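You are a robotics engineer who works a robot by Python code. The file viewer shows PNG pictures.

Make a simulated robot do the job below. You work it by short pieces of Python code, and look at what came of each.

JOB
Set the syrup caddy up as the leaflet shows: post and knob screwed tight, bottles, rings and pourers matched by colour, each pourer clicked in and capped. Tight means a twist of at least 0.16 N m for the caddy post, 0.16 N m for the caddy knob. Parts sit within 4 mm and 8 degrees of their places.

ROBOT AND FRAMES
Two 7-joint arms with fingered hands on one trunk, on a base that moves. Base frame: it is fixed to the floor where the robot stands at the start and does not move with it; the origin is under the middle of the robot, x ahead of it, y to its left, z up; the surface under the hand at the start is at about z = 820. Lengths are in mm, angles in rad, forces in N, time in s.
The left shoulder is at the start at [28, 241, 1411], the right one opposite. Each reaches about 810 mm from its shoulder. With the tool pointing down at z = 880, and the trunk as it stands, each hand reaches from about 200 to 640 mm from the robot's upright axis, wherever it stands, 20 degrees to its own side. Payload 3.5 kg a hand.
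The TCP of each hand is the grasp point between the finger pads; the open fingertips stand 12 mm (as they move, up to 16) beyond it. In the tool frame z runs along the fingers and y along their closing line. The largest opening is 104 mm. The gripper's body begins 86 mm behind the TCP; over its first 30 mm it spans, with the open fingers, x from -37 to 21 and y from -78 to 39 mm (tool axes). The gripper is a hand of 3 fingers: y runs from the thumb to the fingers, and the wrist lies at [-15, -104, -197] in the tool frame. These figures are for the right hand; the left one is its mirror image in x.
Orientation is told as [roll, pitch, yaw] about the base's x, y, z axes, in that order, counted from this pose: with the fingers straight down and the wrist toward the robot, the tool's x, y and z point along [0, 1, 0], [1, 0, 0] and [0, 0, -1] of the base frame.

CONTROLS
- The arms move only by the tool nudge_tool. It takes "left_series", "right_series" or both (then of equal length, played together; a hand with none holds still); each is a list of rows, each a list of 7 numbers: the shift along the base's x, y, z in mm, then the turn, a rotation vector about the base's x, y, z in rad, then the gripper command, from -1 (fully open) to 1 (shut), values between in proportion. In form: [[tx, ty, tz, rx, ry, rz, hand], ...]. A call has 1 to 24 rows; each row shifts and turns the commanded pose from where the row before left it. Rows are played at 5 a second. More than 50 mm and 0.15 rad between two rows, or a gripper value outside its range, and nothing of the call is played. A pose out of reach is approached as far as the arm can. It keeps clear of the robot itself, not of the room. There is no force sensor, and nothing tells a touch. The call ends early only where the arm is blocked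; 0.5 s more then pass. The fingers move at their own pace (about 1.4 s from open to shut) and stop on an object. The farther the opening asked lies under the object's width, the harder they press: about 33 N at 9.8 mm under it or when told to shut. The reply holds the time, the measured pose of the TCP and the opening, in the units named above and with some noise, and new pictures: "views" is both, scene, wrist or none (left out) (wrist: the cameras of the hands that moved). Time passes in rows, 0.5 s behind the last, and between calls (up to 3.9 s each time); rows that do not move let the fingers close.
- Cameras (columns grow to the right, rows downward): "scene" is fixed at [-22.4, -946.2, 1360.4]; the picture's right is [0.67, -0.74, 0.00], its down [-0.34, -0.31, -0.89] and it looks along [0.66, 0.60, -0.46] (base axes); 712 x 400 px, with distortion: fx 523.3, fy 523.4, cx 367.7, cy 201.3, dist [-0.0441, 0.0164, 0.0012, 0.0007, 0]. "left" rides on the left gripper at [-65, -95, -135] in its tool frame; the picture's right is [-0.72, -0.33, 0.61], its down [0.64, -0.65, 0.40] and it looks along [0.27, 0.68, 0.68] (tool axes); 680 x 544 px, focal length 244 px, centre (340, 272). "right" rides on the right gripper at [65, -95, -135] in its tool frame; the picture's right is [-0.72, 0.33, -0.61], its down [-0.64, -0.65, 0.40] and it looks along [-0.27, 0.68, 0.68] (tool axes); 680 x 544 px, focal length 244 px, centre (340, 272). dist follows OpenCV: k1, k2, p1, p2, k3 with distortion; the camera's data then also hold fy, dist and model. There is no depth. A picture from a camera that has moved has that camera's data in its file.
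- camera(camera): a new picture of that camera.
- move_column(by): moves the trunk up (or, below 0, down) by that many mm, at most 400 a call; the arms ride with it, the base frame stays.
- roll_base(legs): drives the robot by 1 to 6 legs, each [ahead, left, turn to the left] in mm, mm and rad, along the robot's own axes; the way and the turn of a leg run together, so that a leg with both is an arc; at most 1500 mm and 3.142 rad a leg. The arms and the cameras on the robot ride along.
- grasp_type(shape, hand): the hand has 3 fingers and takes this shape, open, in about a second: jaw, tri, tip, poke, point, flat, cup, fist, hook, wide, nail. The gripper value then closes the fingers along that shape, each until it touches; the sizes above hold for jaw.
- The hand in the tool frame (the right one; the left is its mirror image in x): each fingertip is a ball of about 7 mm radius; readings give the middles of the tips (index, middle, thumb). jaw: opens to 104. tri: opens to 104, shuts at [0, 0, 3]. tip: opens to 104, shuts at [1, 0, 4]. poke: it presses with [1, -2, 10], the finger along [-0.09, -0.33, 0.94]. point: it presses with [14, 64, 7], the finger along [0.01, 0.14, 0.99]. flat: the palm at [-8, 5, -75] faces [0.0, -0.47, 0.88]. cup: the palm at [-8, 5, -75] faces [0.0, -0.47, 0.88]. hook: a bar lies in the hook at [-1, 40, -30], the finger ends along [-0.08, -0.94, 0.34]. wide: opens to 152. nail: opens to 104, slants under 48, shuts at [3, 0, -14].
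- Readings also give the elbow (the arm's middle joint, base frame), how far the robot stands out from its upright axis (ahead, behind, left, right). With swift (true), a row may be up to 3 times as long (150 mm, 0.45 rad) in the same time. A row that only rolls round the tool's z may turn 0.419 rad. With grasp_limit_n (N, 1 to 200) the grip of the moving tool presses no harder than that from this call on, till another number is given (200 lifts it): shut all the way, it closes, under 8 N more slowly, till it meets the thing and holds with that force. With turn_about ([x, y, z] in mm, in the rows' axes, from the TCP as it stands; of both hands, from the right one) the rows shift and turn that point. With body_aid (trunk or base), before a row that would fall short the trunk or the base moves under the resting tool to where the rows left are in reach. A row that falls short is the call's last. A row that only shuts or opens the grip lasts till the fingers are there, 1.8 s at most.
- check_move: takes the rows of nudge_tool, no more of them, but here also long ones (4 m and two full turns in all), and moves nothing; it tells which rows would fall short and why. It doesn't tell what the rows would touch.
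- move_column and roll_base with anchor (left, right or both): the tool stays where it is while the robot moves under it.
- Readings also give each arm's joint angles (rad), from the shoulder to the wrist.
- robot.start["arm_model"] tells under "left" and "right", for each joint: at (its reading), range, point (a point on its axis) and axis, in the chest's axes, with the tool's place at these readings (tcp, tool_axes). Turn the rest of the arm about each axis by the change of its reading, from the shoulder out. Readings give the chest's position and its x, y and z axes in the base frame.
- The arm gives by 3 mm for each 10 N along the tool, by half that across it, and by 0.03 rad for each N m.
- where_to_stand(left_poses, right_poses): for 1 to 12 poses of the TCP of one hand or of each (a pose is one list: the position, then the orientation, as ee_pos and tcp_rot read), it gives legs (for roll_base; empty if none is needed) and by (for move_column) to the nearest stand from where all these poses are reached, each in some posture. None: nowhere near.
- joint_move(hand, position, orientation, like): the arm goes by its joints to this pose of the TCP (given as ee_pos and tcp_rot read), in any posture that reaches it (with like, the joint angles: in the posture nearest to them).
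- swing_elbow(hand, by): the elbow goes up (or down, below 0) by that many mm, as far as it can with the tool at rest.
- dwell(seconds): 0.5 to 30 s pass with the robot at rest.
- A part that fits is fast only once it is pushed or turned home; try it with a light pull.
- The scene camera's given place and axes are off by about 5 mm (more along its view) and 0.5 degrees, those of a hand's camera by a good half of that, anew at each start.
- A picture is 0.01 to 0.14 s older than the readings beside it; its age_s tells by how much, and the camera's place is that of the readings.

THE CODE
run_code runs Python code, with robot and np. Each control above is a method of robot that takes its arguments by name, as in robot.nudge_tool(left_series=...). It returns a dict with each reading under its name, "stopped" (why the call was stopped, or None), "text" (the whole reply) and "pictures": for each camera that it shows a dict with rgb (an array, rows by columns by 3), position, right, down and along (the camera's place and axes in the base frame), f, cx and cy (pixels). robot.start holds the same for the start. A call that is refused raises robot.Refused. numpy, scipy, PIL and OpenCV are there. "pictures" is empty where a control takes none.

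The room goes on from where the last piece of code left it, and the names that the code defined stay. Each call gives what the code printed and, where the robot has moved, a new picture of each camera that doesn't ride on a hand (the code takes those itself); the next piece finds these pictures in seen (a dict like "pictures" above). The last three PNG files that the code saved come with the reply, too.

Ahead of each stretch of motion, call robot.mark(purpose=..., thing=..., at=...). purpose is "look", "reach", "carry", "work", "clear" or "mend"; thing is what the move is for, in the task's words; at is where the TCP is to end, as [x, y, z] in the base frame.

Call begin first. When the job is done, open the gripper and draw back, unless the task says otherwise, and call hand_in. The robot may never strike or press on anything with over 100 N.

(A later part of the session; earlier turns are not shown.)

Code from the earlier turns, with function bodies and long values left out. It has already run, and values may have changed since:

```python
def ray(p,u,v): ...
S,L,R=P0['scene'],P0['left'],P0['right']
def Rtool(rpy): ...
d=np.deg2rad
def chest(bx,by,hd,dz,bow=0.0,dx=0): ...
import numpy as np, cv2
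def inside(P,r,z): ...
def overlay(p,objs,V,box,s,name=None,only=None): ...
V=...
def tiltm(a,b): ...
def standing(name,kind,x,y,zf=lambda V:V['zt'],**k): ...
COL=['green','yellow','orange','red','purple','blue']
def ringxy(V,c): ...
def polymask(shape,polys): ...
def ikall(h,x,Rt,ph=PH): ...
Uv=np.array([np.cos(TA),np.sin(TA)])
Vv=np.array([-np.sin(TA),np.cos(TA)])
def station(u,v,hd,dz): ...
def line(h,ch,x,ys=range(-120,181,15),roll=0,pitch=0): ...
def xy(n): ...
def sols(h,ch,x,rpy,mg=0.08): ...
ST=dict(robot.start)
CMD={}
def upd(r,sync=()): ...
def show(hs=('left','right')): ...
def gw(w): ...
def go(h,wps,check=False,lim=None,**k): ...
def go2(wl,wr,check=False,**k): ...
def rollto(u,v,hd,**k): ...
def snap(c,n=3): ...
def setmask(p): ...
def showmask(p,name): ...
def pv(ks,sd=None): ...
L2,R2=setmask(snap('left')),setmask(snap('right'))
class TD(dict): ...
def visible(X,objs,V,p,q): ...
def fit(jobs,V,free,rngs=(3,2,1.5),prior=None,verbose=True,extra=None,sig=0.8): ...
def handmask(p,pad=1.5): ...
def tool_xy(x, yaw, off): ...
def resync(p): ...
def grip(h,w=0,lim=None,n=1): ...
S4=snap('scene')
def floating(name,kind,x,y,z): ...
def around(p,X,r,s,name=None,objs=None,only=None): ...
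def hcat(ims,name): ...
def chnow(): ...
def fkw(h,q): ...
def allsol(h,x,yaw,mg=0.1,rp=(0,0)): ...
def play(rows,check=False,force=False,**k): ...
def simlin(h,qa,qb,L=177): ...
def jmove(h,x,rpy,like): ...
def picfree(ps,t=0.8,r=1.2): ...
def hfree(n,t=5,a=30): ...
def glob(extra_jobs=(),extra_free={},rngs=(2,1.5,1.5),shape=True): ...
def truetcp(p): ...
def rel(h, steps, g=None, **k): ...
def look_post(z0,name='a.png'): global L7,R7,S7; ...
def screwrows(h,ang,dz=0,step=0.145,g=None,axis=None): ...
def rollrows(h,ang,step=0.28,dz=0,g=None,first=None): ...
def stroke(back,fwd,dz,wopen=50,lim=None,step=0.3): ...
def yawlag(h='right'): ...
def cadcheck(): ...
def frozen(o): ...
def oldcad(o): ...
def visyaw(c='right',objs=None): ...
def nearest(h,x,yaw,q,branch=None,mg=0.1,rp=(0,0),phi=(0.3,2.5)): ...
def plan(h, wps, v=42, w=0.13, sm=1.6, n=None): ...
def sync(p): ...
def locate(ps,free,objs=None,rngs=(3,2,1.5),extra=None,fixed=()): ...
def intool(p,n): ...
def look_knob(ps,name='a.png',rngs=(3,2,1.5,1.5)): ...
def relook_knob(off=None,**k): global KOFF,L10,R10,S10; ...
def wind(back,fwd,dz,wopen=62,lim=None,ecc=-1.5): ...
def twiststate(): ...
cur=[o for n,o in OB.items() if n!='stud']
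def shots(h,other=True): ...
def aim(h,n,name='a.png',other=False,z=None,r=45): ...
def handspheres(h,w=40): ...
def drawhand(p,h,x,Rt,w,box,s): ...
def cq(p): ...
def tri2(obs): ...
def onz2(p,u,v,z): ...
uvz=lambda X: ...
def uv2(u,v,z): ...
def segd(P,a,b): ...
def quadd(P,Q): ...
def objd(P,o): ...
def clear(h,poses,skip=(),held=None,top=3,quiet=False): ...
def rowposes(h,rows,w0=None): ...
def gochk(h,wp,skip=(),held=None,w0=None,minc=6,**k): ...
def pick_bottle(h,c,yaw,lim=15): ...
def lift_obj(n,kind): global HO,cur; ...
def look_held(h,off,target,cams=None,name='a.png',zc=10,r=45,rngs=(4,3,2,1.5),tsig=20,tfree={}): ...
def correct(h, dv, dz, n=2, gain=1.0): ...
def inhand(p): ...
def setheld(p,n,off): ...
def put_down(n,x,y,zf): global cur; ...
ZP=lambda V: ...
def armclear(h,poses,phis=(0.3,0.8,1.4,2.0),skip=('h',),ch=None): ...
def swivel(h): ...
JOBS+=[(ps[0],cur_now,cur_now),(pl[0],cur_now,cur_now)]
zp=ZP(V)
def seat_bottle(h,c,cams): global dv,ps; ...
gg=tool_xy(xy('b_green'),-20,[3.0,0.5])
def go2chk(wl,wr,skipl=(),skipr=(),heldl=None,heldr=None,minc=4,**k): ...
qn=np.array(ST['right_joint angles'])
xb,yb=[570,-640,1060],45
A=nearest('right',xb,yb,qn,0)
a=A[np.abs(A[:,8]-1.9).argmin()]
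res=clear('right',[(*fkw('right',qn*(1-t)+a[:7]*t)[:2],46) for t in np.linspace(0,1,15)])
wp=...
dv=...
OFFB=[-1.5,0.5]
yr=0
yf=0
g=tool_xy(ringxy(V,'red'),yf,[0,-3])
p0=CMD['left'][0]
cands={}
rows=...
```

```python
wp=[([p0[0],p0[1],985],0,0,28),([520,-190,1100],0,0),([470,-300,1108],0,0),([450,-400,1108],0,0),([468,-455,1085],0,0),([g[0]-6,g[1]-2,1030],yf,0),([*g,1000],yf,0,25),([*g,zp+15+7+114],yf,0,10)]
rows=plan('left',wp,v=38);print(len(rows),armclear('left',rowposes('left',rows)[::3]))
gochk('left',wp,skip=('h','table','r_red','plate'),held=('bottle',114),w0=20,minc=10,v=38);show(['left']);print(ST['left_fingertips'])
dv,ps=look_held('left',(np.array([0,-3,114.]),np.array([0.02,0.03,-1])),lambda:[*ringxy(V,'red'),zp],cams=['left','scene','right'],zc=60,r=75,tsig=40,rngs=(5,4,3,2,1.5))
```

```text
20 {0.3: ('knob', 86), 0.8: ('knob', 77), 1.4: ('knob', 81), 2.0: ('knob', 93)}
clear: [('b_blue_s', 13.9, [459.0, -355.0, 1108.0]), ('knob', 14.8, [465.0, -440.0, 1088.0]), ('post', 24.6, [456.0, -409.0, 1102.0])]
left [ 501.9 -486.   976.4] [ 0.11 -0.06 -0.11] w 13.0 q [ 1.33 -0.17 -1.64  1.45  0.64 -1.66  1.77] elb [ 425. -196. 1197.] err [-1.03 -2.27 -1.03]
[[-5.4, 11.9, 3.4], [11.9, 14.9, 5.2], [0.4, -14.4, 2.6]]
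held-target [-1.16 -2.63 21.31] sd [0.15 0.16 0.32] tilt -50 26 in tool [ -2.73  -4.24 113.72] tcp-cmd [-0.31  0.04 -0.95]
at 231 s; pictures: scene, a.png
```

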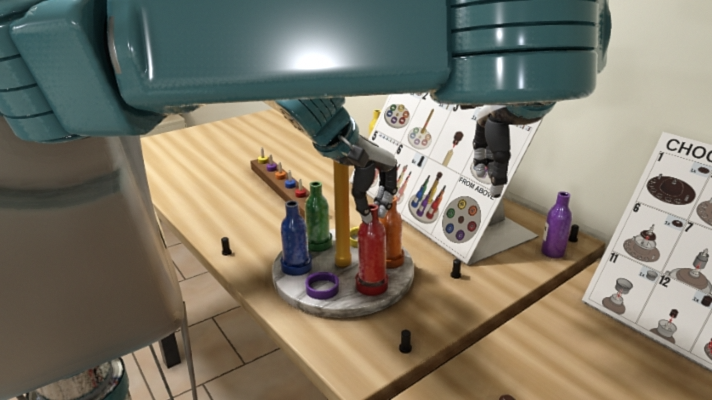

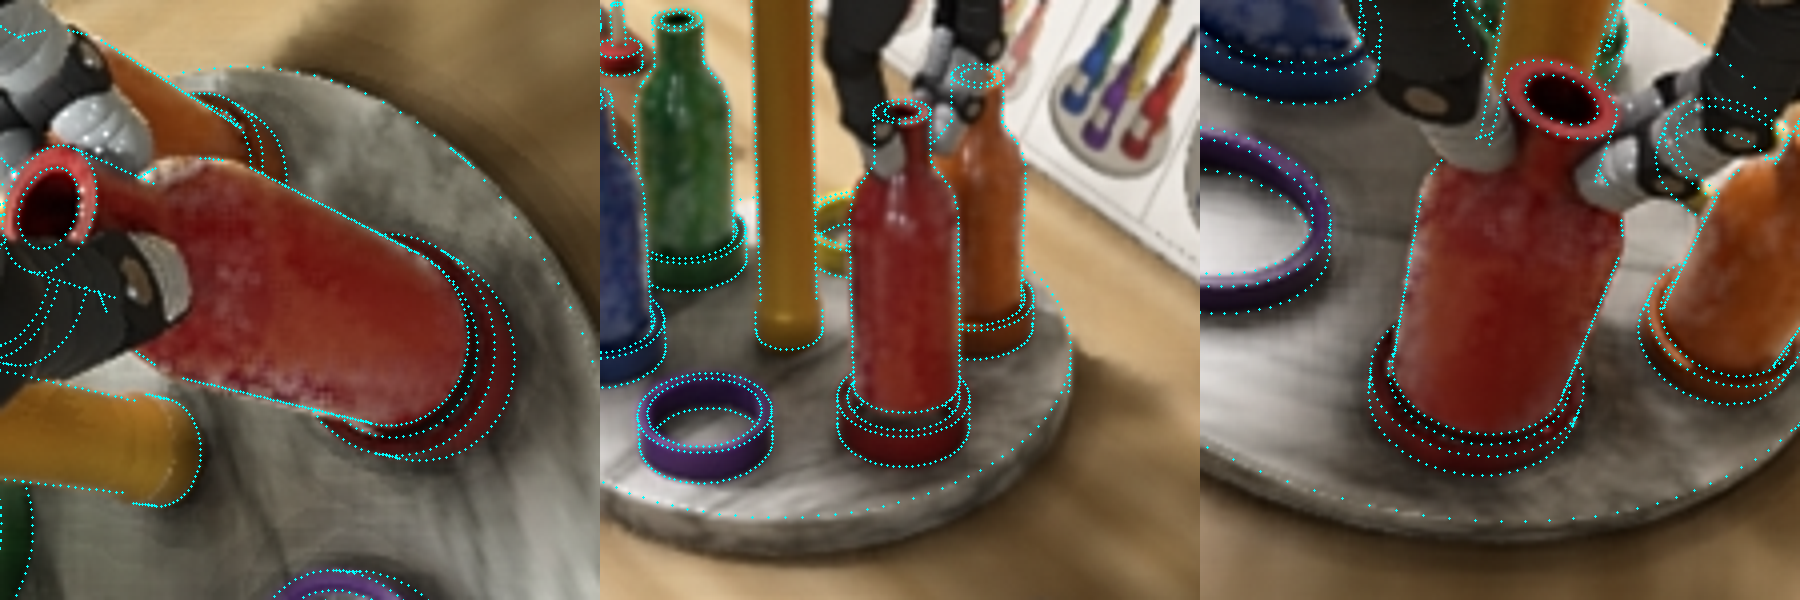

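```python
seat_bottle('left','red',['left','scene','right'])
assert abs(dv[2])<2.5 and np.hypot(*dv[:2])<2.5
robot.mark(purpose='clear',thing='red bottle',at=[490,-480,1110])
grip('left',40);put_down('b_red',*ringxy(V,'red'),ZP)
rx,ry,rh=R2['st']['robot x, y, heading'];fw=np.array([np.cos(rh),np.sin(rh)]);lf=np.array([-np.sin(rh),np.cos(rh)])
for uv in [(209,10),(205,55),(187,100),(160,125),(185,107),(160,280),(174,297)]:
    o,dd=ray(cq(R2),*uv)
    for lat in (0,100):
        t=(lat-(o[:2]-[rx,ry])@lf)/(dd[:2]@lf);X=o+t*dd;print(uv,'lat',lat,'ahead %.0f z %.0f'%((X[:2]-[rx,ry])@fw,X[2]),end=' | ')
    print()
print(tri2([(R2,184,106),(S4,183,299)]),tri2([(R2,158,282),(L2,640,365)]),tri2([(R2,80,160),(S4,172,330)]))
def station(u,v,hd,dz): return chest(*(u*Uv+v*Vv),d(hd),dz,bow=-dz*0.048/120,dx=-dz*18/120)
TT={'b_yellow':xy('b_yellow')+[935],'r_yellow':list(ringxy(V,'yellow'))+[955],'b_purple':xy('b_purple')+[935],'r_purple':list(ringxy(V,'purple'))+[955],'c2':xy('c2')+[845],'c3':xy('c3')+[845],'c6':xy('c6')+[845]}
for stn in [(230,-250,-8.5,-120),(230,-250,-8.5,-200),(260,-250,-8.5,-200),(230,-200,-25,-200),(230,-300,8,-200)]:
    ch=station(*stn);print(stn)
    for k,x in TT.items(): print('%10s'%k,line('left',ch,x,range(-180,121,15)),'  ',line('right',ch,x))
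```

```text
held-target [-0.35 -0.96  1.83] sd [0.25 0.31 0.43] tilt -8 18 in tool [ -4.29  -6.17 112.74] tcp-cmd [1.52 0.58 0.32]
(209, 10) lat 0 ahead 161 z 1074 | (209, 10) lat 100 ahead 131 z 1032 | 
(205, 55) lat 0 ahead 166 z 1039 | (205, 55) lat 100 ahead 137 z 986 | 
(187, 100) lat 0 ahead 159 z 985 | (187, 100) lat 100 ahead 129 z 913 | 
(160, 125) lat 0 ahead 138 z 933 | (160, 125) lat 100 ahead 100 z 843 | 
(185, 107) lat 0 ahead 159 z 976 | (185, 107) lat 100 ahead 128 z 900 | 
(160, 280) lat 0 ahead 184 z 491 | (160, 280) lat 100 ahead 162 z 248 | 
(174, 297) lat 0 ahead 227 z 411 | (174, 297) lat 100 ahead 220 z 141 | 
(array([ 234.77, -342.39,  935.94]), [39.43155879510526, 39.43155879510531]) (array([ 257.37, -254.87,  279.4 ]), [0.10617112278372161, 0.10617112278376337]) (array([ 182.94, -416.21,  914.45]), [6.215493249286143, 6.215493249286045])
(230, -250, -8.5, -120)
  b_yellow ............_........    ........_............
  r_yellow ############O#####...    ########O############
  b_purple ............_........    .....###O+...........
  r_purple ########...._........    ###....._....########
        c2 ..........+#O##+.....    ........_............
        c3 .........###O###.....    ........_............
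        c6 ............_........    ........_............
(230, -250, -8.5, -200)
  b_yellow ............_........    ........_............
  r_yellow ############O#####...    ########O############
  b_purple ............_........    ....####O#+..........
  r_purple #######....._........    ##......_......######
        c2 ........+###O####+...    ........_............
        c3 .......+####O####+...    ........_............
        c6 ............_........    ........_............
(260, -250, -8.5, -200)
  b_yellow ..........+#O##......    ........_............
  r_yellow ############O#####+##    ########O############
  b_purple ............_........    ..+#####O###.........
  r_purple ######......_........    #......._.......#####
        c2 .......+####O#####+..    ........_............
        c3 ......+#####O#####+..    ........_............
        c6 ............_........    ........_............
(230, -200, -25, -200)
  b_yellow .........###O####....    ........_............
  r_yellow ############O########    .#######O############
  b_purple ............_........    ........_............
  r_purple ########...._.......#    ###....._...#########
        c2 ......######O######+.    ........_............
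        c3 .....#######O#######.    ........_............
        c6 ............_........    ........_............
(230, -300, 8, -200)
  b_yellow ............_........    ........_............
  r_yellow ..##########O###.....    ########O############
  b_purple ............_........    .+######O####........
  r_purple .######....._........    ##......_........####
        c2 ............_........    ........_............
        c3 ...........#O#+......    ........_............
        c6 ............_........    .....###O+...........
at 234 s; pictures: scene, a.png
```

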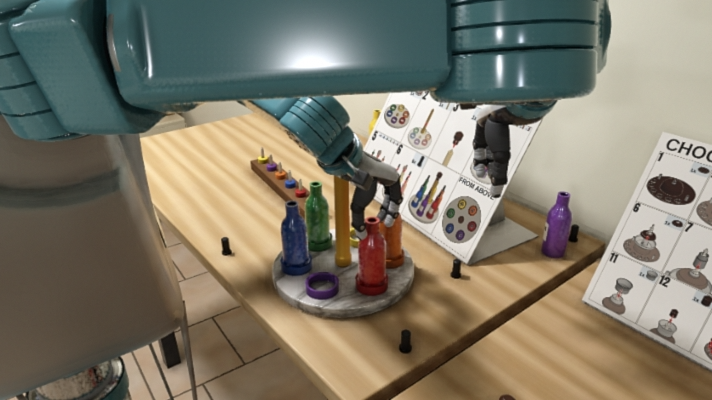

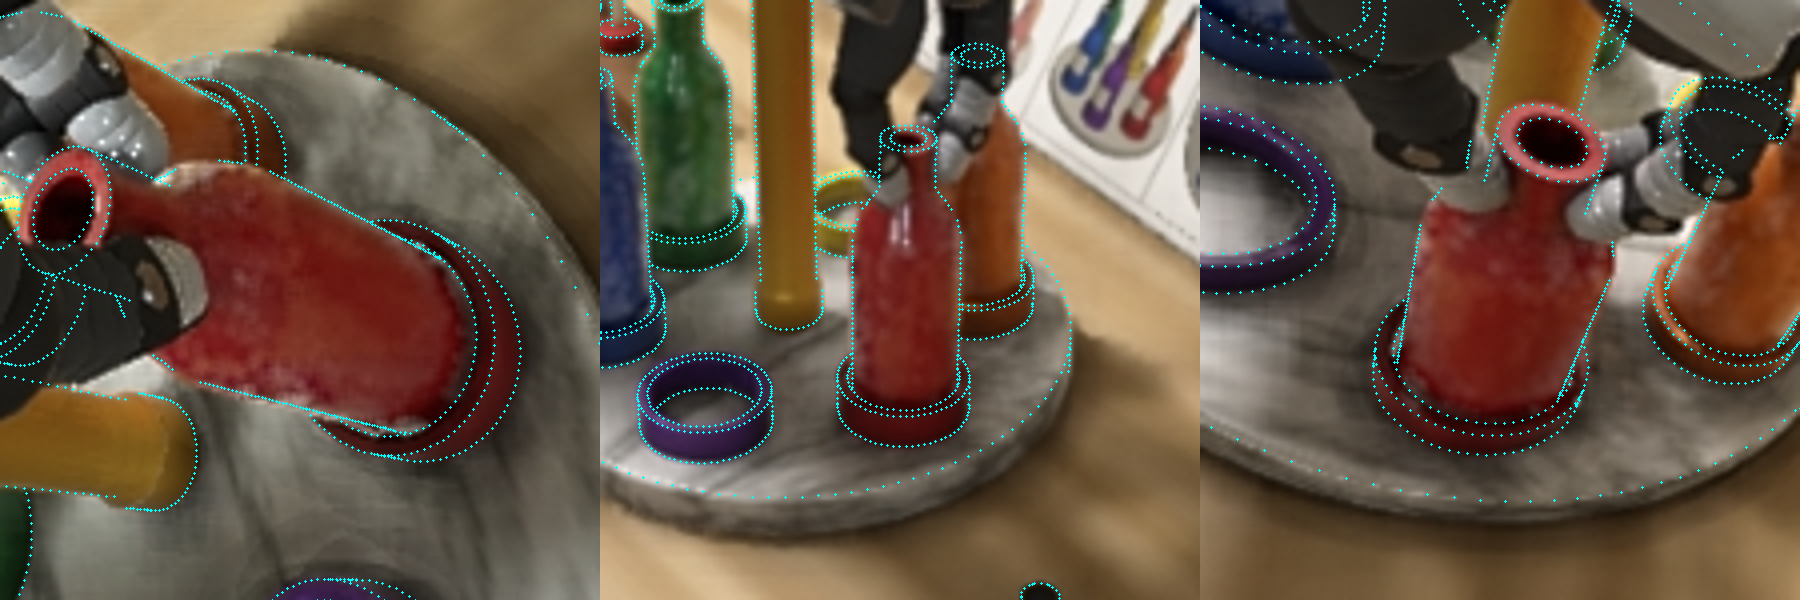

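```python
YS=np.arange(-120,121,15)
def yawwin(h,x,w,skip,zs=(0,25,50)):
    return np.array([clear(h,[(np.array(x)+[0,0,dz],Rtool([0,0,d(y)]),w) for dz in zs],skip=skip+('table','plate'),quiet=True)[0][1][0] for y in YS])
TK={}
def addtask(name,h,x,w,skip):
    cl=yawwin(h,x,w,skip);TK[name,h]=(np.array(x,float),cl);print('%10s %5s'%(name,h),' '.join('%4d'%c for c in cl))
print(' '*16,' '.join('%4d'%y for y in YS))
addtask('b_purple','right',xy('b_purple')+[935],42,('b_purple',));addtask('b_yellow','left',xy('b_yellow')+[935],42,('b_yellow',))
for h in ('left','right'):
    for c in COL: addtask('r_'+c,h,list(ringxy(V,c))+[957],40,('b_%s_s'%c,'r_'+c))
addtask('c6','right',xy('c6')+[845],30,('c6','b_purple'))
for n,h in (('c2','left'),('c3','left'),('c1','left'),('c4','right'),('c5','right')): addtask(n,h,xy(n)+[845],30,(n,'b_yellow','b_purple'))
for c in COL:
    for h in ('left','right'): TK['p_'+c,h]=(np.array(xy('p_'+c)+[858]),np.full(len(YS),50.))
def feas(ch,name,h,cmin=14,dzs=(0,)):
    x,cl=TK[name,h];ok=[]
    for y,c in zip(YS,cl):
        if c<cmin: continue
        good=True
        for dz in dzs:
            r=sols(h,ch,x+[0,0,dz],[0,0,d(y)],0.12)
            if r is None or r[1]>568 or r[1]<255: good=False;break
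            A=r[0];A=A[(A[:,12]==0)&(A[:,1]<1.45)&(A[:,8]>0.6)]
            if len(A)<4: good=False;break
        if good: ok.append(int(y))
    return ok
import itertools
for dz in (-120,-200):
  print('dz',dz)
  for u,v,hd in itertools.product((170,195,215),(-380,-320,-260),(0,12,24)):
    ch=station(u,v,hd,dz);a,b=feas(ch,'b_purple','right'),feas(ch,'r_purple','right')
    if a and b: print('P',u,v,hd,a,b,feas(ch,'c6','right',5))
  for u,v,hd in itertools.product((170,195,215),(-220,-160,-100),(-20,-32,-44)):
    ch=station(u,v,hd,dz);a,b=feas(ch,'b_yellow','left'),feas(ch,'r_yellow','left')
    if a and b: print('Y',u,v,hd,a,b)
```

```text
-120 -105  -90  -75  -60  -45  -30  -15    0   15   30   45   60   75   90  105  120
  b_purple right  -17  -32  -28  -15  -14    1   22   35   38   37   30   25   21    7   -1    0  -12
  b_yellow  left  -42  -17    9   31   28   23   20   20   21   11  -14   -4    0   -6  -32  -53  -67
   r_green  left   13   14   14   17   22   28   35   41   36   22    4   -3   -7  -20  -26  -25  -15
  r_yellow  left   22   28   31   32   36   22    4   -3   -7  -20  -26  -25  -15   -1   13   25   25
  r_orange  left   37   22    4   -3   -7  -20  -26  -25  -15   -1   13   25   25   20   17   16   13
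     r_red  left   -7  -20  -26  -25  -15   -1   13   25   25   20   17   16   13   14   14   17   22
  r_purple  left  -15   -1   13   25   25   20   17   16   13   14   14   17   22   28   31   32   36
    r_blue  left   25   20   17   16   13   14   14   17   22   28   31   32   37   22    4   -3   -7
   r_green right   15   14   13   13   17   18   22   26   23    8   -6  -19  -26  -25  -16   -2   -2
  r_yellow right   17   18   22   26   23    8   -6  -19  -26  -25  -16   -2   -2    9   29   35   31
  r_orange right   23    8   -6  -19  -26  -25  -16   -2   -2    9   29   37   40   33   26   20   15
     r_red right  -26  -25  -16   -2   -2    9   29   35   31   31   26   20   15   14   13   13   17
  r_purple right   -2    9   29   35   31   31   26   20   15   14   13   13   17   18   22   26   23
    r_blue right   40   33   26   20   15   14   13   13   17   18   22   26   23    8   -6  -19  -26
        c6 right  -70  -48  -20  -37  -46  -44  -30  -12  -11    4  -16  -33  -37  -34  -40  -64  -84
        c2  left   13   13   13   16   22   28   34   39   33   27   21    0  -16  -16  -16  -36  -39
        c3  left   -6   -3   -4   -2    3   10   15   21   22   16   12    6  -18  -16   -9  -30  -49
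        c1  left   95   90   89   91   90   93   99  106  112  105   75   46   21   16   29   27   34
        c4 right   21   24    0    0   24   53   82   89   83   76   69   65   65   63   64   68   72
        c5 right   14   30   17    9   10   16   -5   -5   17   16   15   17   20   25   30   36   32
dz -120
P 170 -380 12 [-30, -15, 0, 15] [-90, -75, 75, 90, 105, 120] []
P 170 -380 24 [-30, -15, 0, 15, 30, 45] [-90, -75, -60, 105, 120] []
P 170 -320 12 [-30, -15, 0, 15] [-90, -75, 90, 105, 120] []
P 170 -320 24 [-30, -15, 0, 15, 30, 45] [-90, -75, 120] []
P 170 -260 12 [-30, -15, 0, 15] [-90, -75, 90, 105, 120] []
P 170 -260 24 [-30, -15, 0, 15, 30] [120] []
P 195 -380 0 [-15, 0] [-90, 60, 75, 90, 105, 120] []
P 195 -380 12 [-30, -15, 0, 15, 30] [-90, -75, 90, 105, 120] []
P 195 -380 24 [-30, -15, 0, 15, 30, 45, 60] [-90, -75, -60, 120] []
P 195 -320 0 [-30, -15, 0] [-90, 75, 90, 105, 120] []
P 195 -320 12 [-30, -15, 0, 15, 30] [-90, -75, 105, 120] []
P 195 -320 24 [-30, -15, 0, 15, 30, 45] [-90, -75] []
P 195 -260 0 [-30, -15, 0] [-90, -75, 90, 105, 120] []
P 195 -260 12 [-30, -15, 0, 15, 30] [-90, 105, 120] []
P 215 -380 0 [-30, -15, 0, 15] [-90, 60, 75, 90, 105, 120] []
P 215 -380 12 [-30, -15, 0, 15, 30, 45] [-90, -75, 105, 120] []
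P 215 -380 24 [-30, -15, 0, 15, 30, 45, 60] [-90, -75] []
P 215 -320 0 [-30, -15, 0, 15] [-90, -75, 90, 105, 120] []
P 215 -320 12 [-30, -15, 0, 15, 30, 45] [-90, -75, 120] []
P 215 -320 24 [-30, -15, 0, 15, 30, 45, 60] [-90] []
P 215 -260 0 [-30, -15, 0, 15] [-90, 90, 105, 120] []
P 215 -260 12 [-30, -15, 0, 15, 30] [-90, 120] []
Y 170 -220 -44 [-15, 0] [-120, -105, -90, -75, -60, -45, 105, 120]
Y 170 -160 -44 [-30, -15, 0] [-120, -105, -90, -75, -60, -45, 105, 120]
Y 170 -100 -44 [-30, -15, 0] [-120, -105, -90, -75, -60, -45]
Y 195 -220 -32 [0] [-120, -105, -90, -75, -60, -45, 105, 120]
Y 195 -220 -44 [-30, -15, 0] [-120, -105, -90, -75, -60, -45, 105, 120]
Y 195 -160 -32 [-15, 0] [-120, -105, -90, -75, -60, -45]
Y 195 -160 -44 [-45, -30, -15, 0] [-120, -105, -90, -75, -60, -45, 105, 120]
Y 195 -100 -32 [-15, 0] [-120, -105, -90, -75, -60, -45]
Y 195 -100 -44 [-45, -30, -15, 0] [-120, -105, -90, -75, -60, -45, 120]
Y 215 -220 -32 [-30, -15, 0] [-120, -105, -90, -75, -60, -45, 105, 120]
Y 215 -220 -44 [-45, -30, -15, 0] [-120, -105, -90, -75, -60, -45, 105, 120]
Y 215 -160 -32 [-30, -15, 0] [-120, -105, -90, -75, -60, -45, 120]
Y 215 -160 -44 [-60, -45, -30, -15, 0] [-120, -105, -90, -75, -60, -45, 105, 120]
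Y 215 -100 -32 [-45, -30, -15, 0] [-120, -105, -90, -75, -60, -45]
Y 215 -100 -44 [-60, -45, -30, -15, 0] [-120, -105, -90, -75, -60, -45, 105, 120]
dz -200
P 170 -380 0 [-15, 0] [75, 90, 105, 120] []
P 170 -380 12 [-30, -15, 0, 15, 30, 45] [-90, 105, 120] []
P 170 -380 24 [-30, -15, 0, 15, 30, 45, 60] [-90, -75, -60] []
P 170 -320 0 [-30, -15, 0] [-90, 90, 105, 120] []
P 170 -320 12 [-30, -15, 0, 15, 30] [-90, -75, 120] []
P 170 -260 0 [-30, -15, 0] [-90, 90, 105, 120] []
P 170 -260 12 [-30, -15, 0, 15, 30] [120] []
P 195 -380 0 [-30, -15, 0, 15, 30] [-90, 90, 105, 120] []
P 195 -380 12 [-30, -15, 0, 15, 30, 45, 60] [-90, -75, 120] []
P 195 -380 24 [-30, -15, 0, 15, 30, 45, 60] [-90, -75] []
P 195 -320 0 [-30, -15, 0, 15, 30] [-90, 105, 120] []
P 195 -320 12 [-30, -15, 0, 15, 30, 45] [-90, -75] []
P 195 -260 0 [-30, -15, 0, 15] [-90, 105, 120] []
P 215 -380 0 [-30, -15, 0, 15, 30, 45] [-90, 90, 105, 120] []
P 215 -380 12 [-30, -15, 0, 15, 30, 45, 60] [-90, -75, 120] []
P 215 -380 24 [-30, -15, 0, 15, 30, 45, 60] [-90, -75] []
P 215 -320 0 [-30, -15, 0, 15, 30] [-90, 105, 120] []
P 215 -320 12 [-30, -15, 0, 15, 30, 45, 60] [-90] []
P 215 -260 0 [-30, -15, 0, 15, 30] [-90, 120] []
Y 170 -220 -32 [-15, 0] [-120, -105, -90, -75, -60, -45, 120]
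Y 170 -220 -44 [-30, -15, 0] [-120, -105, -90, -75, -60, 105, 120]
Y 170 -160 -32 [-15, 0] [-120, -105, -90, -75, -60, -45]
Y 170 -160 -44 [-45, -30, -15, 0] [-120, -105, -90, -75, -60, -45, 105, 120]
Y 170 -100 -32 [-30, -15, 0] [-120, -105, -90, -75, -60, -45]
Y 170 -100 -44 [-45, -30, -15, 0] [-120, -105, -90, -75, -60, -45]
Y 195 -220 -32 [-30, -15, 0] [-120, -105, -90, -75, -60, -45, 105, 120]
Y 195 -220 -44 [-45, -30, -15, 0] [-120, -105, -90, -75, 105, 120]
Y 195 -160 -32 [-45, -30, -15, 0] [-120, -105, -90, -75, -60, -45, 120]
Y 195 -160 -44 [-60, -45, -30, -15, 0] [-120, -105, -90, -75, -60, -45, 105, 120]
Y 195 -100 -32 [-45, -30, -15, 0] [-120, -105, -90, -75, -60, -45]
Y 195 -100 -44 [-60, -45, -30, -15, 0] [-120, -105, -90, -75, -60, -45, 105, 120]
Y 215 -220 -20 [-15, 0] [-120, -105, -90, -75, -60, -45, 120]
Y 215 -220 -32 [-45, -30, -15, 0] [-120, -105, -90, -75, -60, -45, 105, 120]
Y 215 -220 -44 [-60, -45, -30, -15, 0] [-120, -105, -90, 105, 120]
Y 215 -160 -20 [-30, -15, 0] [-120, -105, -90, -75, -60, -45]
Y 215 -160 -32 [-45, -30, -15, 0] [-120, -105, -90, -75, -60, -45, 105, 120]
Y 215 -160 -44 [-60, -45, -30, -15, 0] [-120, -105, -90, -75, -60, -45, 105, 120]
Y 215 -100 -20 [-30, -15, 0] [-120, -105, -90, -75, -60, -45]
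Y 215 -100 -32 [-60, -45, -30, -15, 0] [-120, -105, -90, -75, -60, -45]
Y 215 -100 -44 [-75, -60, -45, -30, -15, 0] [-120, -105, -90, -75, -60, -45, 105, 120]
at 234 s; pictures: none, as the robot has not moved
```

```python
print('leg foot',uvz(onz2(R,183,405,0)),uvz(onz2(R,190,411,0)),uvz(onz2(R,190,396,0)))
for dz in (-120,-200):
  print('dz',dz)
  for u,v,hd in itertools.product((130,160,190),(-220,-160,-100,-40),(-20,-8,4,16)):
    ch=station(u,v,hd,dz);res={}
    for c in COL:
        hs=[h[0] for h in ('left','right') if len(feas(ch,'p_'+c,h))>=2 and len([y for y in feas(ch,'r_'+c,h,14,(15,)) if abs(y)<=90])>=1]
        res[c]=''.join(hs)
    if sum(bool(x) for x in res.values())>=6: print('Q',u,v,hd,res,'caps',[n for n,h in (('c1','left'),('c2','left'),('c3','left'),('c4','right'),('c5','right')) if feas(ch,n,h)])
```

```text
leg foot [ 422.41 -496.92    0.  ] [ 421.81 -533.67    0.  ] [ 458.22 -492.72    0.  ]
dz -120
Q 160 -40 4 {'green': 'r', 'yellow': 'r', 'orange': 'r', 'red': 'r', 'purple': 'r', 'blue': 'r'} caps ['c1', 'c4', 'c5']
dz -200
Q 130 -40 4 {'green': 'r', 'yellow': 'r', 'orange': 'r', 'red': 'r', 'purple': 'r', 'blue': 'r'} caps ['c1', 'c4', 'c5']
Q 160 -220 4 {'green': 'lr', 'yellow': 'l', 'orange': 'r', 'red': 'r', 'purple': 'l', 'blue': 'lr'} caps ['c1', 'c4', 'c5']
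Q 160 -160 4 {'green': 'lr', 'yellow': 'l', 'orange': 'r', 'red': 'r', 'purple': 'r', 'blue': 'lr'} caps ['c1', 'c4', 'c5']
Q 160 -100 4 {'green': 'lr', 'yellow': 'r', 'orange': 'r', 'red': 'r', 'purple': 'r', 'blue': 'l'} caps ['c1', 'c4', 'c5']
Q 190 -220 4 {'green': 'lr', 'yellow': 'l', 'orange': 'r', 'red': 'r', 'purple': 'l', 'blue': 'lr'} caps ['c1', 'c4', 'c5']
Q 190 -160 -8 {'green': 'lr', 'yellow': 'l', 'orange': 'r', 'red': 'r', 'purple': 'l', 'blue': 'l'} caps ['c1', 'c2', 'c3', 'c4', 'c5']
Q 190 -100 -8 {'green': 'lr', 'yellow': 'l', 'orange': 'r', 'red': 'r', 'purple': 'r', 'blue': 'l'} caps ['c1', 'c2', 'c3', 'c4', 'c5']
Q 190 -100 4 {'green': 'l', 'yellow': 'r', 'orange': 'r', 'red': 'r', 'purple': 'r', 'blue': 'l'} caps ['c1', 'c4', 'c5']
Q 190 -40 -8 {'green': 'lr', 'yellow': 'r', 'orange': 'r', 'red': 'r', 'purple': 'r', 'blue': 'l'} caps ['c1', 'c2', 'c3', 'c4', 'c5']
at 234 s; pictures: none, as the robot has not moved
```

```python
p0=CMD['left'][0]
gochk('left',[([p0[0],p0[1]-3,1010],0,40,25),([465,-462,1075],0,40),([455,-380,1120],-5,40),([560,-150,1090],-25,46)],skip=('b_red_s',),minc=8)
gp=tool_xy(xy('b_purple'),0,OFFB)
robot.mark(purpose='reach',thing='purple bottle',at=[float(gp[0]),float(gp[1]),935])
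r=rollto(197,-340,4);show();print(ST['robot x, y, heading'],ST['chest position'])
wp=[([740,-660,1040],15,46),([*gp,1005],2,46),([*gp,975],0,46,20)]
rows=plan('right',wp);clear('right',rowposes('right',rows));print(armclear('right',rowposes('right',rows)[::3]));print(play({'right':rows},check=True))
```

```text
clear: [('knob', 6.6, [463.0, -437.0, 1087.0]), ('b_orange_s', 32.1, [501.0, -487.0, 960.0]), ('post', 33.5, [463.0, -437.0, 1087.0])]
Traceback (most recent call last):
  File "code87", line 3, in <module>
    gochk('left',[([p0[0],p0[1]-3,1010],0,40,25),([465,-462,1075],0,40),([455,-380,1120],-5,40),([560,-150,1090],-25,46)],skip=('b_red_s',),minc=8)
    ~~~~~^^^^^^^^^^^^^^^^^^^^^^^^^^^^^^^^^^^^^^^^^^^^^^^^^^^^^^^^^^^^^^^^^^^^^^^^^^^^^^^^^^^^^^^^^^^^^^^^^^^^^^^^^^^^^^^^^^^^^^^^^^^^^^^^^^^^^^^^^^
  File "code69", line 6, in gochk
    if res[0][1][0]<minc: raise RuntimeError('too close '+str(res[0]))
                          ^^^^^^^^^^^^^^^^^^^^^^^^^^^^^^^^^^^^^^^^^^^^
RuntimeError: too close ('knob', (6.6, [463.0, -437.0, 1087.0], [11.0, 27.0, 3.0]))
at 234 s; pictures: none, as the robot has not moved
```

```python
gochk('left',[([p0[0],p0[1]-3,1010],0,40,25),([488,-478,1095],0,40),([475,-400,1135],-5,40),([560,-150,1090],-25,46)],skip=('b_red_s',),minc=12)
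gp=tool_xy(xy('b_purple'),0,OFFB)
robot.mark(purpose='reach',thing='purple bottle',at=[float(gp[0]),float(gp[1]),935])
r=rollto(197,-340,4);show();print(ST['robot x, y, heading'],ST['chest position'])
wp=[([740,-660,1040],15,46),([*gp,1005],2,46),([*gp,975],0,46,20)]
rows=plan('right',wp);clear('right',rowposes('right',rows));print(armclear('right',rowposes('right',rows)[::3]));print(play({'right':rows},check=True))
```

```text
clear: [('knob', 18.6, [481.0, -435.0, 1117.0]), ('b_orange_s', 32.1, [501.0, -487.0, 960.0]), ('post', 41.5, [501.0, -487.0, 960.0])]
left [ 577.  -111.7 1090.1] [  0.06  -0.06 -12.61] w 44.0 q [ 1.74  1.13 -1.68  2.23  1.08 -1.1   0.95] elb [ 312.  151. 1296.] err [0. 0. 0.]
right [ 691.7 -585.1 1059.9] [ 0.06  0.29 57.47] w 43.9 q [ 1.88  0.97 -2.01  1.59  2.02 -0.74 -0.53] elb [ 416. -820. 1320.] err [0. 0. 0.]
[148.4, -363.4, 0.072] [172.6, -360.7, 1288.4]
clear: [('b_purple', 25.0, [830.0, -651.0, 975.0]), ('leaflet', 37.3, [830.0, -651.0, 981.0]), ('wall', 72.7, [830.0, -651.0, 981.0])]
{0.3: ('leaflet', 108), 0.8: ('leaflet', 108), 1.4: ('leaflet', 108), 2.0: ('leaflet', 108)}
every row is in reach
right fingertips at the last pose, as now bent (base frame): [[860.0, -645.0, 971.0], [860.0, -662.0, 971.0], [800.0, -651.0, 972.0]]
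at 239 s; pictures: scene
```

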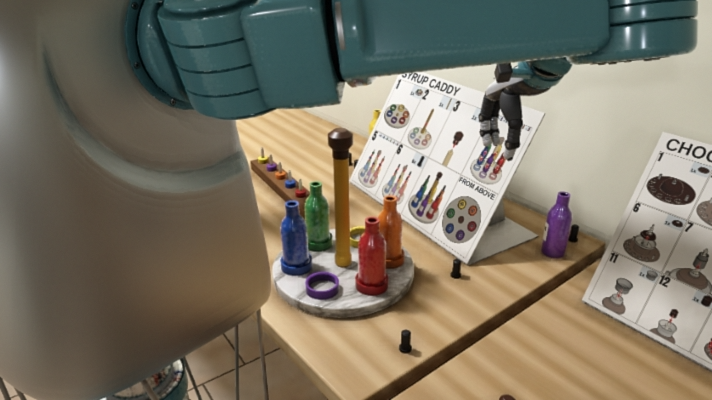

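```python
play({'right':rows});show(['right'])
ps=aim('right','b_purple',r=70);RP=ps[0]
overlay(RP,cur,V,(0,0,680,544),2,'b.png')
```

```text
right [ 830.5 -647.7  975.1] [-0.11  0.    0.29] w 43.9 q [ 1.67  0.64 -2.1   1.04  1.42 -0.59  0.7 ] elb [ 480. -740. 1278.] err [0.63 3.18 0.1 ]
b_purple [ 830.4  -652.36] tcp [ 829.29 -648.07  974.1 ] vs reading [-1.21 -0.37 -1.  ]
at 242 s; pictures: scene, a.png, b.png
```

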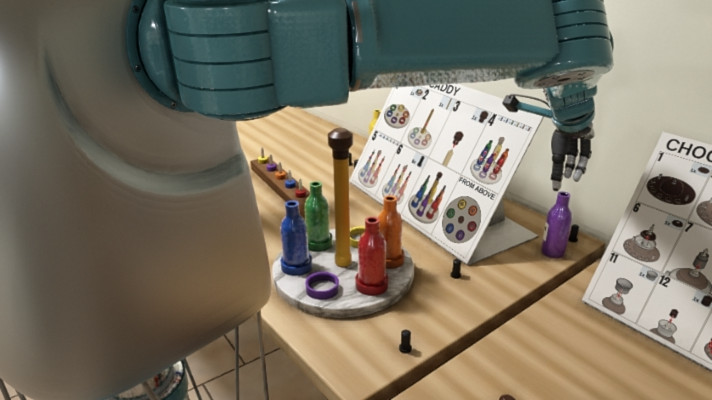

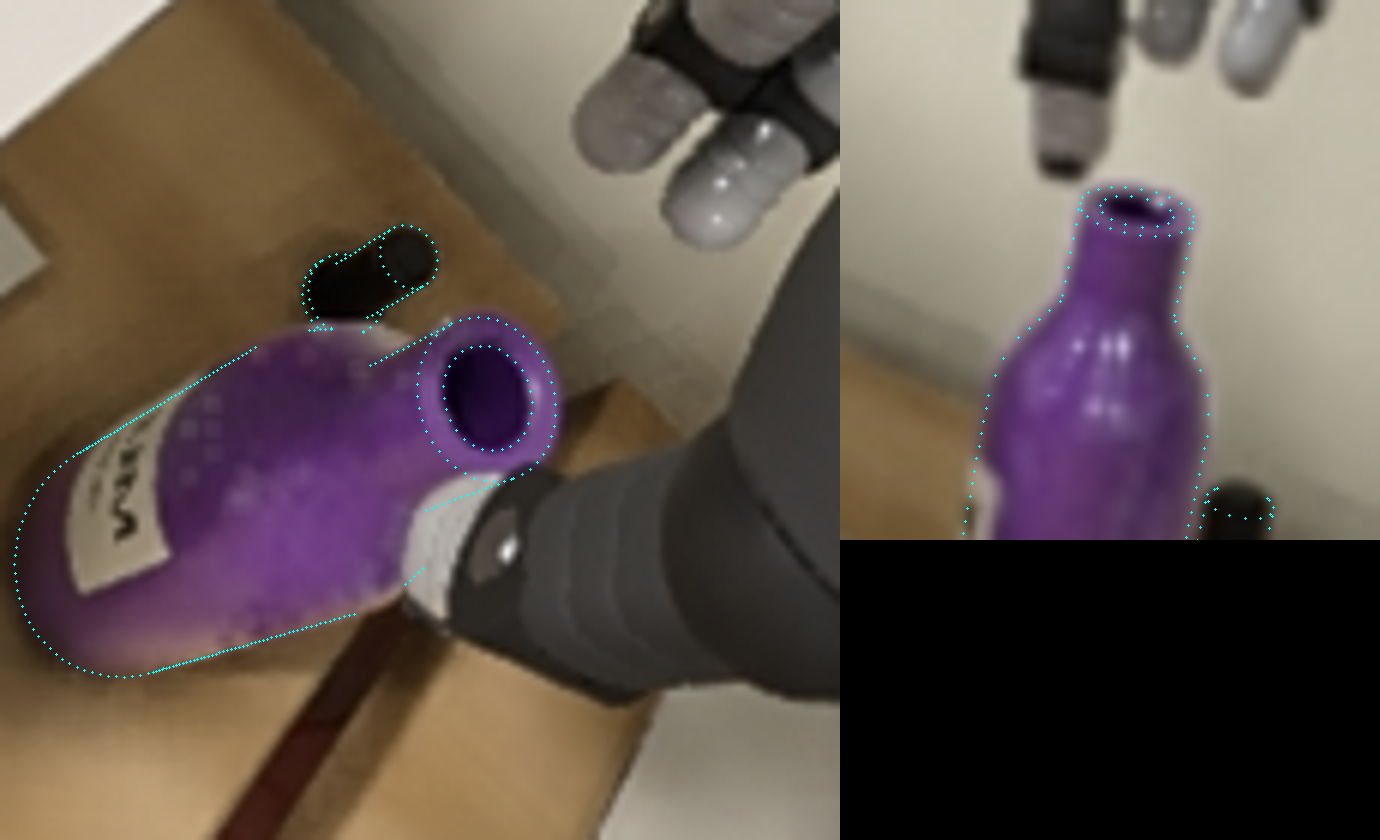

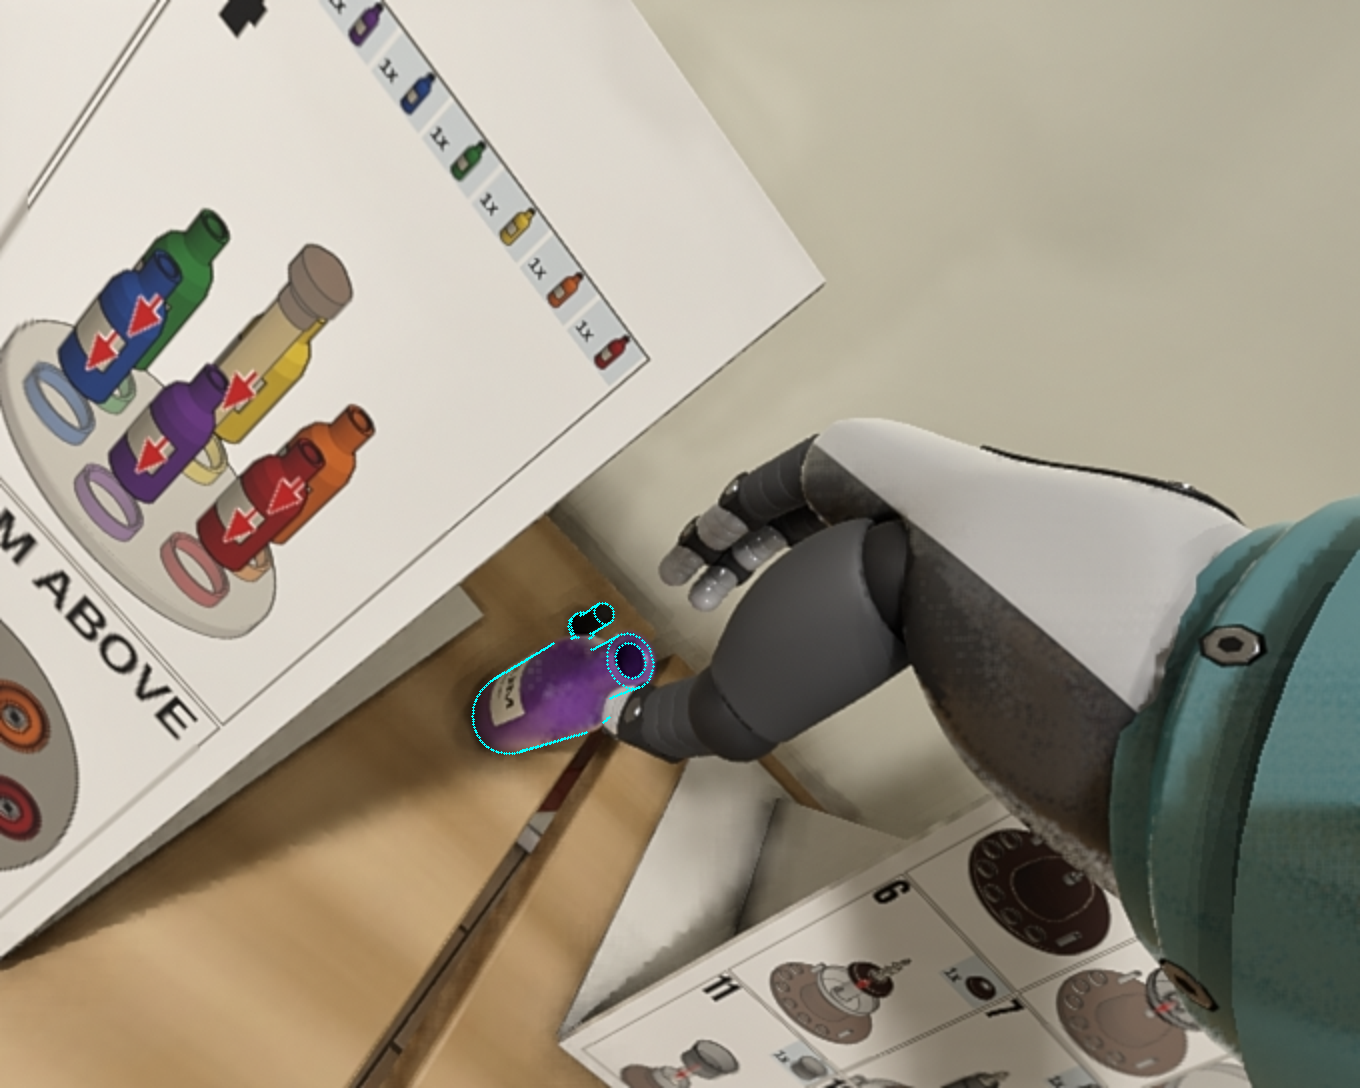

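```python
JOBS.append((RP,list(cur),list(cur)))
pick_bottle('right','purple',0,13);lift_obj('b_purple','bottle')
yf=78;g=tool_xy(ringxy(V,'purple'),yf,[0,-3]);p0=CMD['right'][0]
robot.mark(purpose='carry',thing='purple bottle',at=[float(g[0]),float(g[1]),float(zp+114)])
end=[([*g,998],yf,0,22),([*g,zp+15+7+114],yf,0,10)]
cands={'low':[([p0[0],p0[1],975],0,0,25),([730,-650,1003],10,0),([560,-600,1003],65,0),([450,-545,1003],92,0),([425,-475,1003],85,0)]+end,
'high':[([p0[0],p0[1],975],0,0,25),([730,-645,1050],10,0),([580,-560,1106],55,0),([470,-475,1106],yf,0),([g[0]-3,g[1]-3,1075],yf,0)]+end}
for k,wp in cands.items():
    rows=plan('right',wp,v=38);print(k,len(rows),armclear('right',rowposes('right',rows)[::3]));clear('right',rowposes('right',rows,20),('h','table','r_purple','plate'),('bottle',114));print(play({'right':rows},check=True).split('\n')[0])
```

```text
clear: [('leaflet', 35.8, [829.0, -648.0, 972.0]), ('wall', 73.5, [830.0, -650.0, 960.0]), ('c6', 80.6, [830.0, -651.0, 935.0])]
12.7 [[6.5, 13.0, 4.3], [-10.9, 12.1, 3.9], [-0.3, -17.7, 2.8]]
low 24 {0.3: ('leaflet', 86), 0.8: ('leaflet', 86), 1.4: ('leaflet', 86), 2.0: ('leaflet', 86)}
clear: [('knob', 17.2, [438.0, -428.0, 989.0]), ('b_red_s', 24.2, [441.0, -517.0, 1003.0]), ('r_blue', 32.2, [438.0, -428.0, 977.0])]
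every row is in reach
high 24 {0.3: ('leaflet', 86), 0.8: ('leaflet', 86), 1.4: ('leaflet', 86), 2.0: ('leaflet', 86)}
clear: [('b_red_s', 10.4, [479.0, -480.0, 1103.0]), ('knob', 17.2, [438.0, -428.0, 989.0]), ('leaflet', 31.7, [799.0, -649.0, 998.0])]
right hand would fall short: row 18 (row 18: joint 4 at its end (1 is at the shoulder); short by 17.0 mm and 0.0 rad; another posture of the arm reaches the last pose; with body_aid the robot looks for a place from which the rows are in reach)
at 245 s; pictures: scene
```

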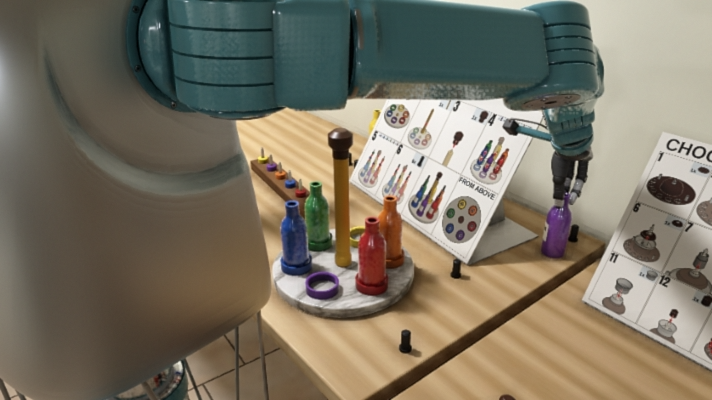

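```python
gochk('right',cands['low'],skip=('h','table','r_purple','plate'),held=('bottle',114),w0=20,minc=10,v=38);show(['right']);print(ST['right_fingertips'])
dv,ps=look_held('right',(np.array([0,-3,114.]),np.array([-0.02,0.03,-1])),lambda:[*ringxy(V,'purple'),zp],cams=['right','scene'],zc=60,r=75,tsig=40,rngs=(5,4,3,2,1.5))
```

```text
clear: [('knob', 17.2, [438.0, -428.0, 989.0]), ('b_red_s', 24.2, [441.0, -517.0, 1003.0]), ('r_blue', 32.2, [438.0, -428.0, 977.0])]
right [ 439.3 -431.4  977.3] [-0.4  -0.06 77.92] w 11.9 q [ 1.58  0.9  -1.99  2.44  0.87 -0.7   0.48] elb [ 433. -804. 1257.] err [ 1.48 -3.43 -0.13]
[[5.1, 13.6, 4.1], [-10.6, 11.0, 3.4], [0.0, -17.3, 2.4]]
held-target [-3.05 -3.67 22.7 ] sd [0.22 0.21 0.47] tilt -25 35 in tool [  4.98  -5.22 113.09] tcp-cmd [ 1.63 -2.72 -0.17]
at 250 s; pictures: scene, a.png
```

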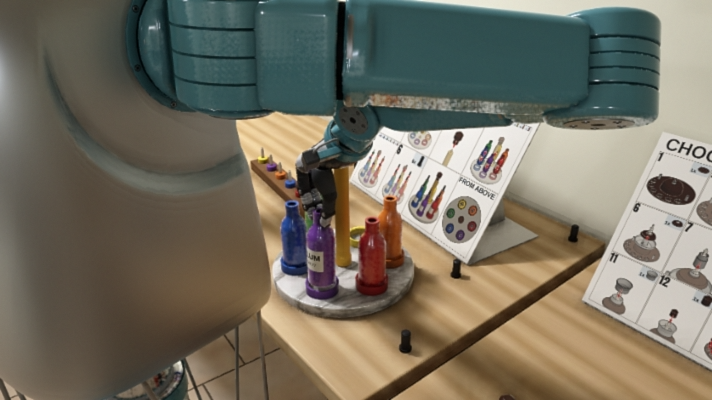

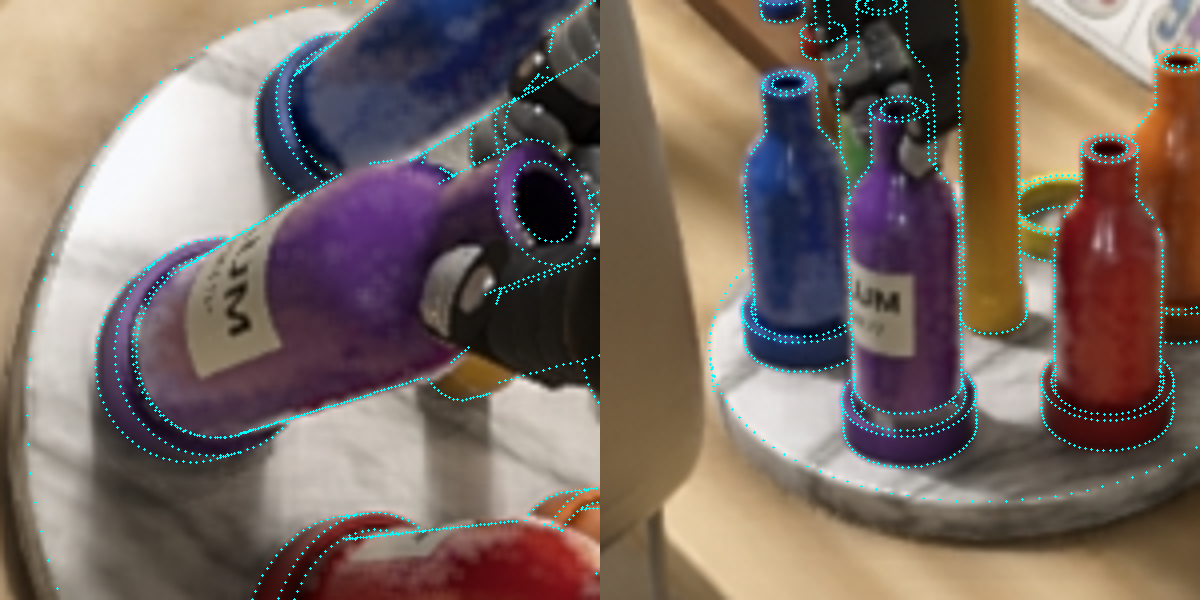

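```python
IH=inhand(ps[0]);dz=dv[2]-3+0.5
rel('right',correct('right',dv,-3,n=3)+[(0,0,-0.1*dz),(0,0,-0.2*dz),(0,0,-0.28*dz),(0,0,-0.27*dz),(0,0,-0.15*dz)])
dv,ps=look_held('right',IH,lambda:[*ringxy(V,'purple'),zp],cams=['right','scene'],zc=50,r=75)
assert abs(dv[2])<2.5 and np.hypot(*dv[:2])<2.5
robot.mark(purpose='clear',thing='purple bottle',at=[500,-640,1090])
grip('right',40);put_down('b_purple',*ringxy(V,'purple'),ZP);p0=CMD['right'][0]
gochk('right',[([p0[0],p0[1],1000],82,40,22),([450,-520,1040],88,40),([520,-640,1090],70,40)],skip=('b_purple_s',),minc=10);show(['right'])
```

```text
held-target [-1.86 -0.94  2.82] sd [0.49 0.49 0.67] tilt -7 14 in tool [  5.69  -7.15 111.88] tcp-cmd [ 1.56 -2.1   2.02]
Traceback (most recent call last):
  File "code92", line 5, in <module>
    assert abs(dv[2])<2.5 and np.hypot(*dv[:2])<2.5
           ^^^^^^^^^^^^^^^^^^^^^^^^^^^^^^^^^^^^^^^^
AssertionError
at 252 s; pictures: scene, a.png
```

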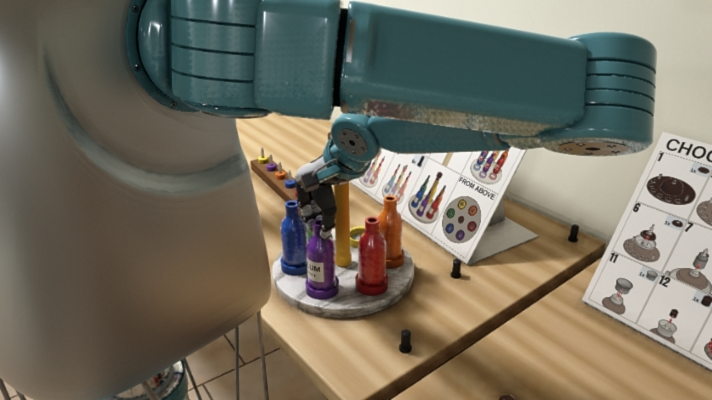

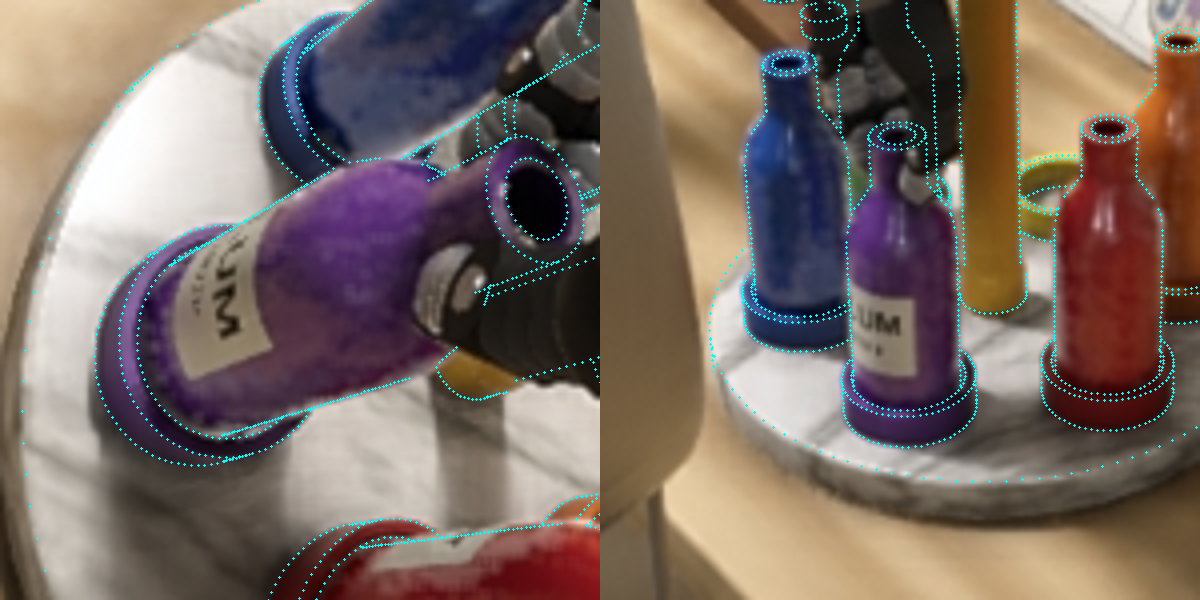

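```python
robot.mark(purpose='clear',thing='purple bottle',at=[520,-640,1090])
grip('right',40);put_down('b_purple',*ringxy(V,'purple'),ZP);p0=CMD['right'][0]
gochk('right',[([p0[0],p0[1],1000],82,40,22),([450,-520,1040],88,40),([520,-640,1090],70,40)],skip=('b_purple_s',),minc=10);show(['right'])
def survey(cams,cols,name='a.png'):
    global cur
    ps=[setmask(snap(c)) if c!='scene' else snap(c,4) for c in cams];keep=cur;fl={}
    for c in cols: fl[c]=floating('q'+c,'bottle',V['b_%s_s.x'%c],V['b_%s_s.y'%c],zp)
    cur=[o for o in keep if not any(o.name=='b_%s_s'%c for c in cols)]+list(fl.values());f={}
    for c in cols: f.update(hfree('q'+c,1.5,15))
    sd=locate(ps,f)
    for c in cols:
        n='q'+c;print(c,(np.array([V[n+'.x'],V[n+'.y']])-ringxy(V,c)).round(1),'z %.1f(%.1f) tilt %.0f %.0f'%(V[n+'.z']-zp,sd[n+'.z'],V[n+'.a'],V[n+'.b']))
    hcat([around(p,xy('cad')+[900],85 if p['cam']=='scene' else 130,4 if p['cam']=='scene' else 3) for p in ps],name);cur=keep;return ps
ps=survey(['scene','right'],['blue','orange','green','red','purple'])
```

```text
clear: [('knob', 19.9, [437.0, -431.0, 989.0]), ('post', 29.8, [437.0, -427.0, 958.0]), ('b_blue_s', 30.0, [437.0, -427.0, 958.0])]
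right [ 522.8 -641.4 1091.8] [-0.4  -0.17 70.24] w 38.6 q [ 2.01  1.55 -1.94  2.16  1.95 -1.02 -0.66] elb [ 264. -896. 1289.] err [ 2.8 -1.4  1.8]
blue [ 0.5 -0.2] z 0.2(0.5) tilt -2 -4
orange [-0.3  0.3] z -1.1(1.0) tilt 0 -3
green [0.9 1.3] z -1.1(0.6) tilt -1 5
red [ 0.9 -1.6] z -0.3(0.5) tilt -14 -5
purple [-0.3  2.4] z -0.9(0.4) tilt 5 6
at 256 s; pictures: scene, a.png
```

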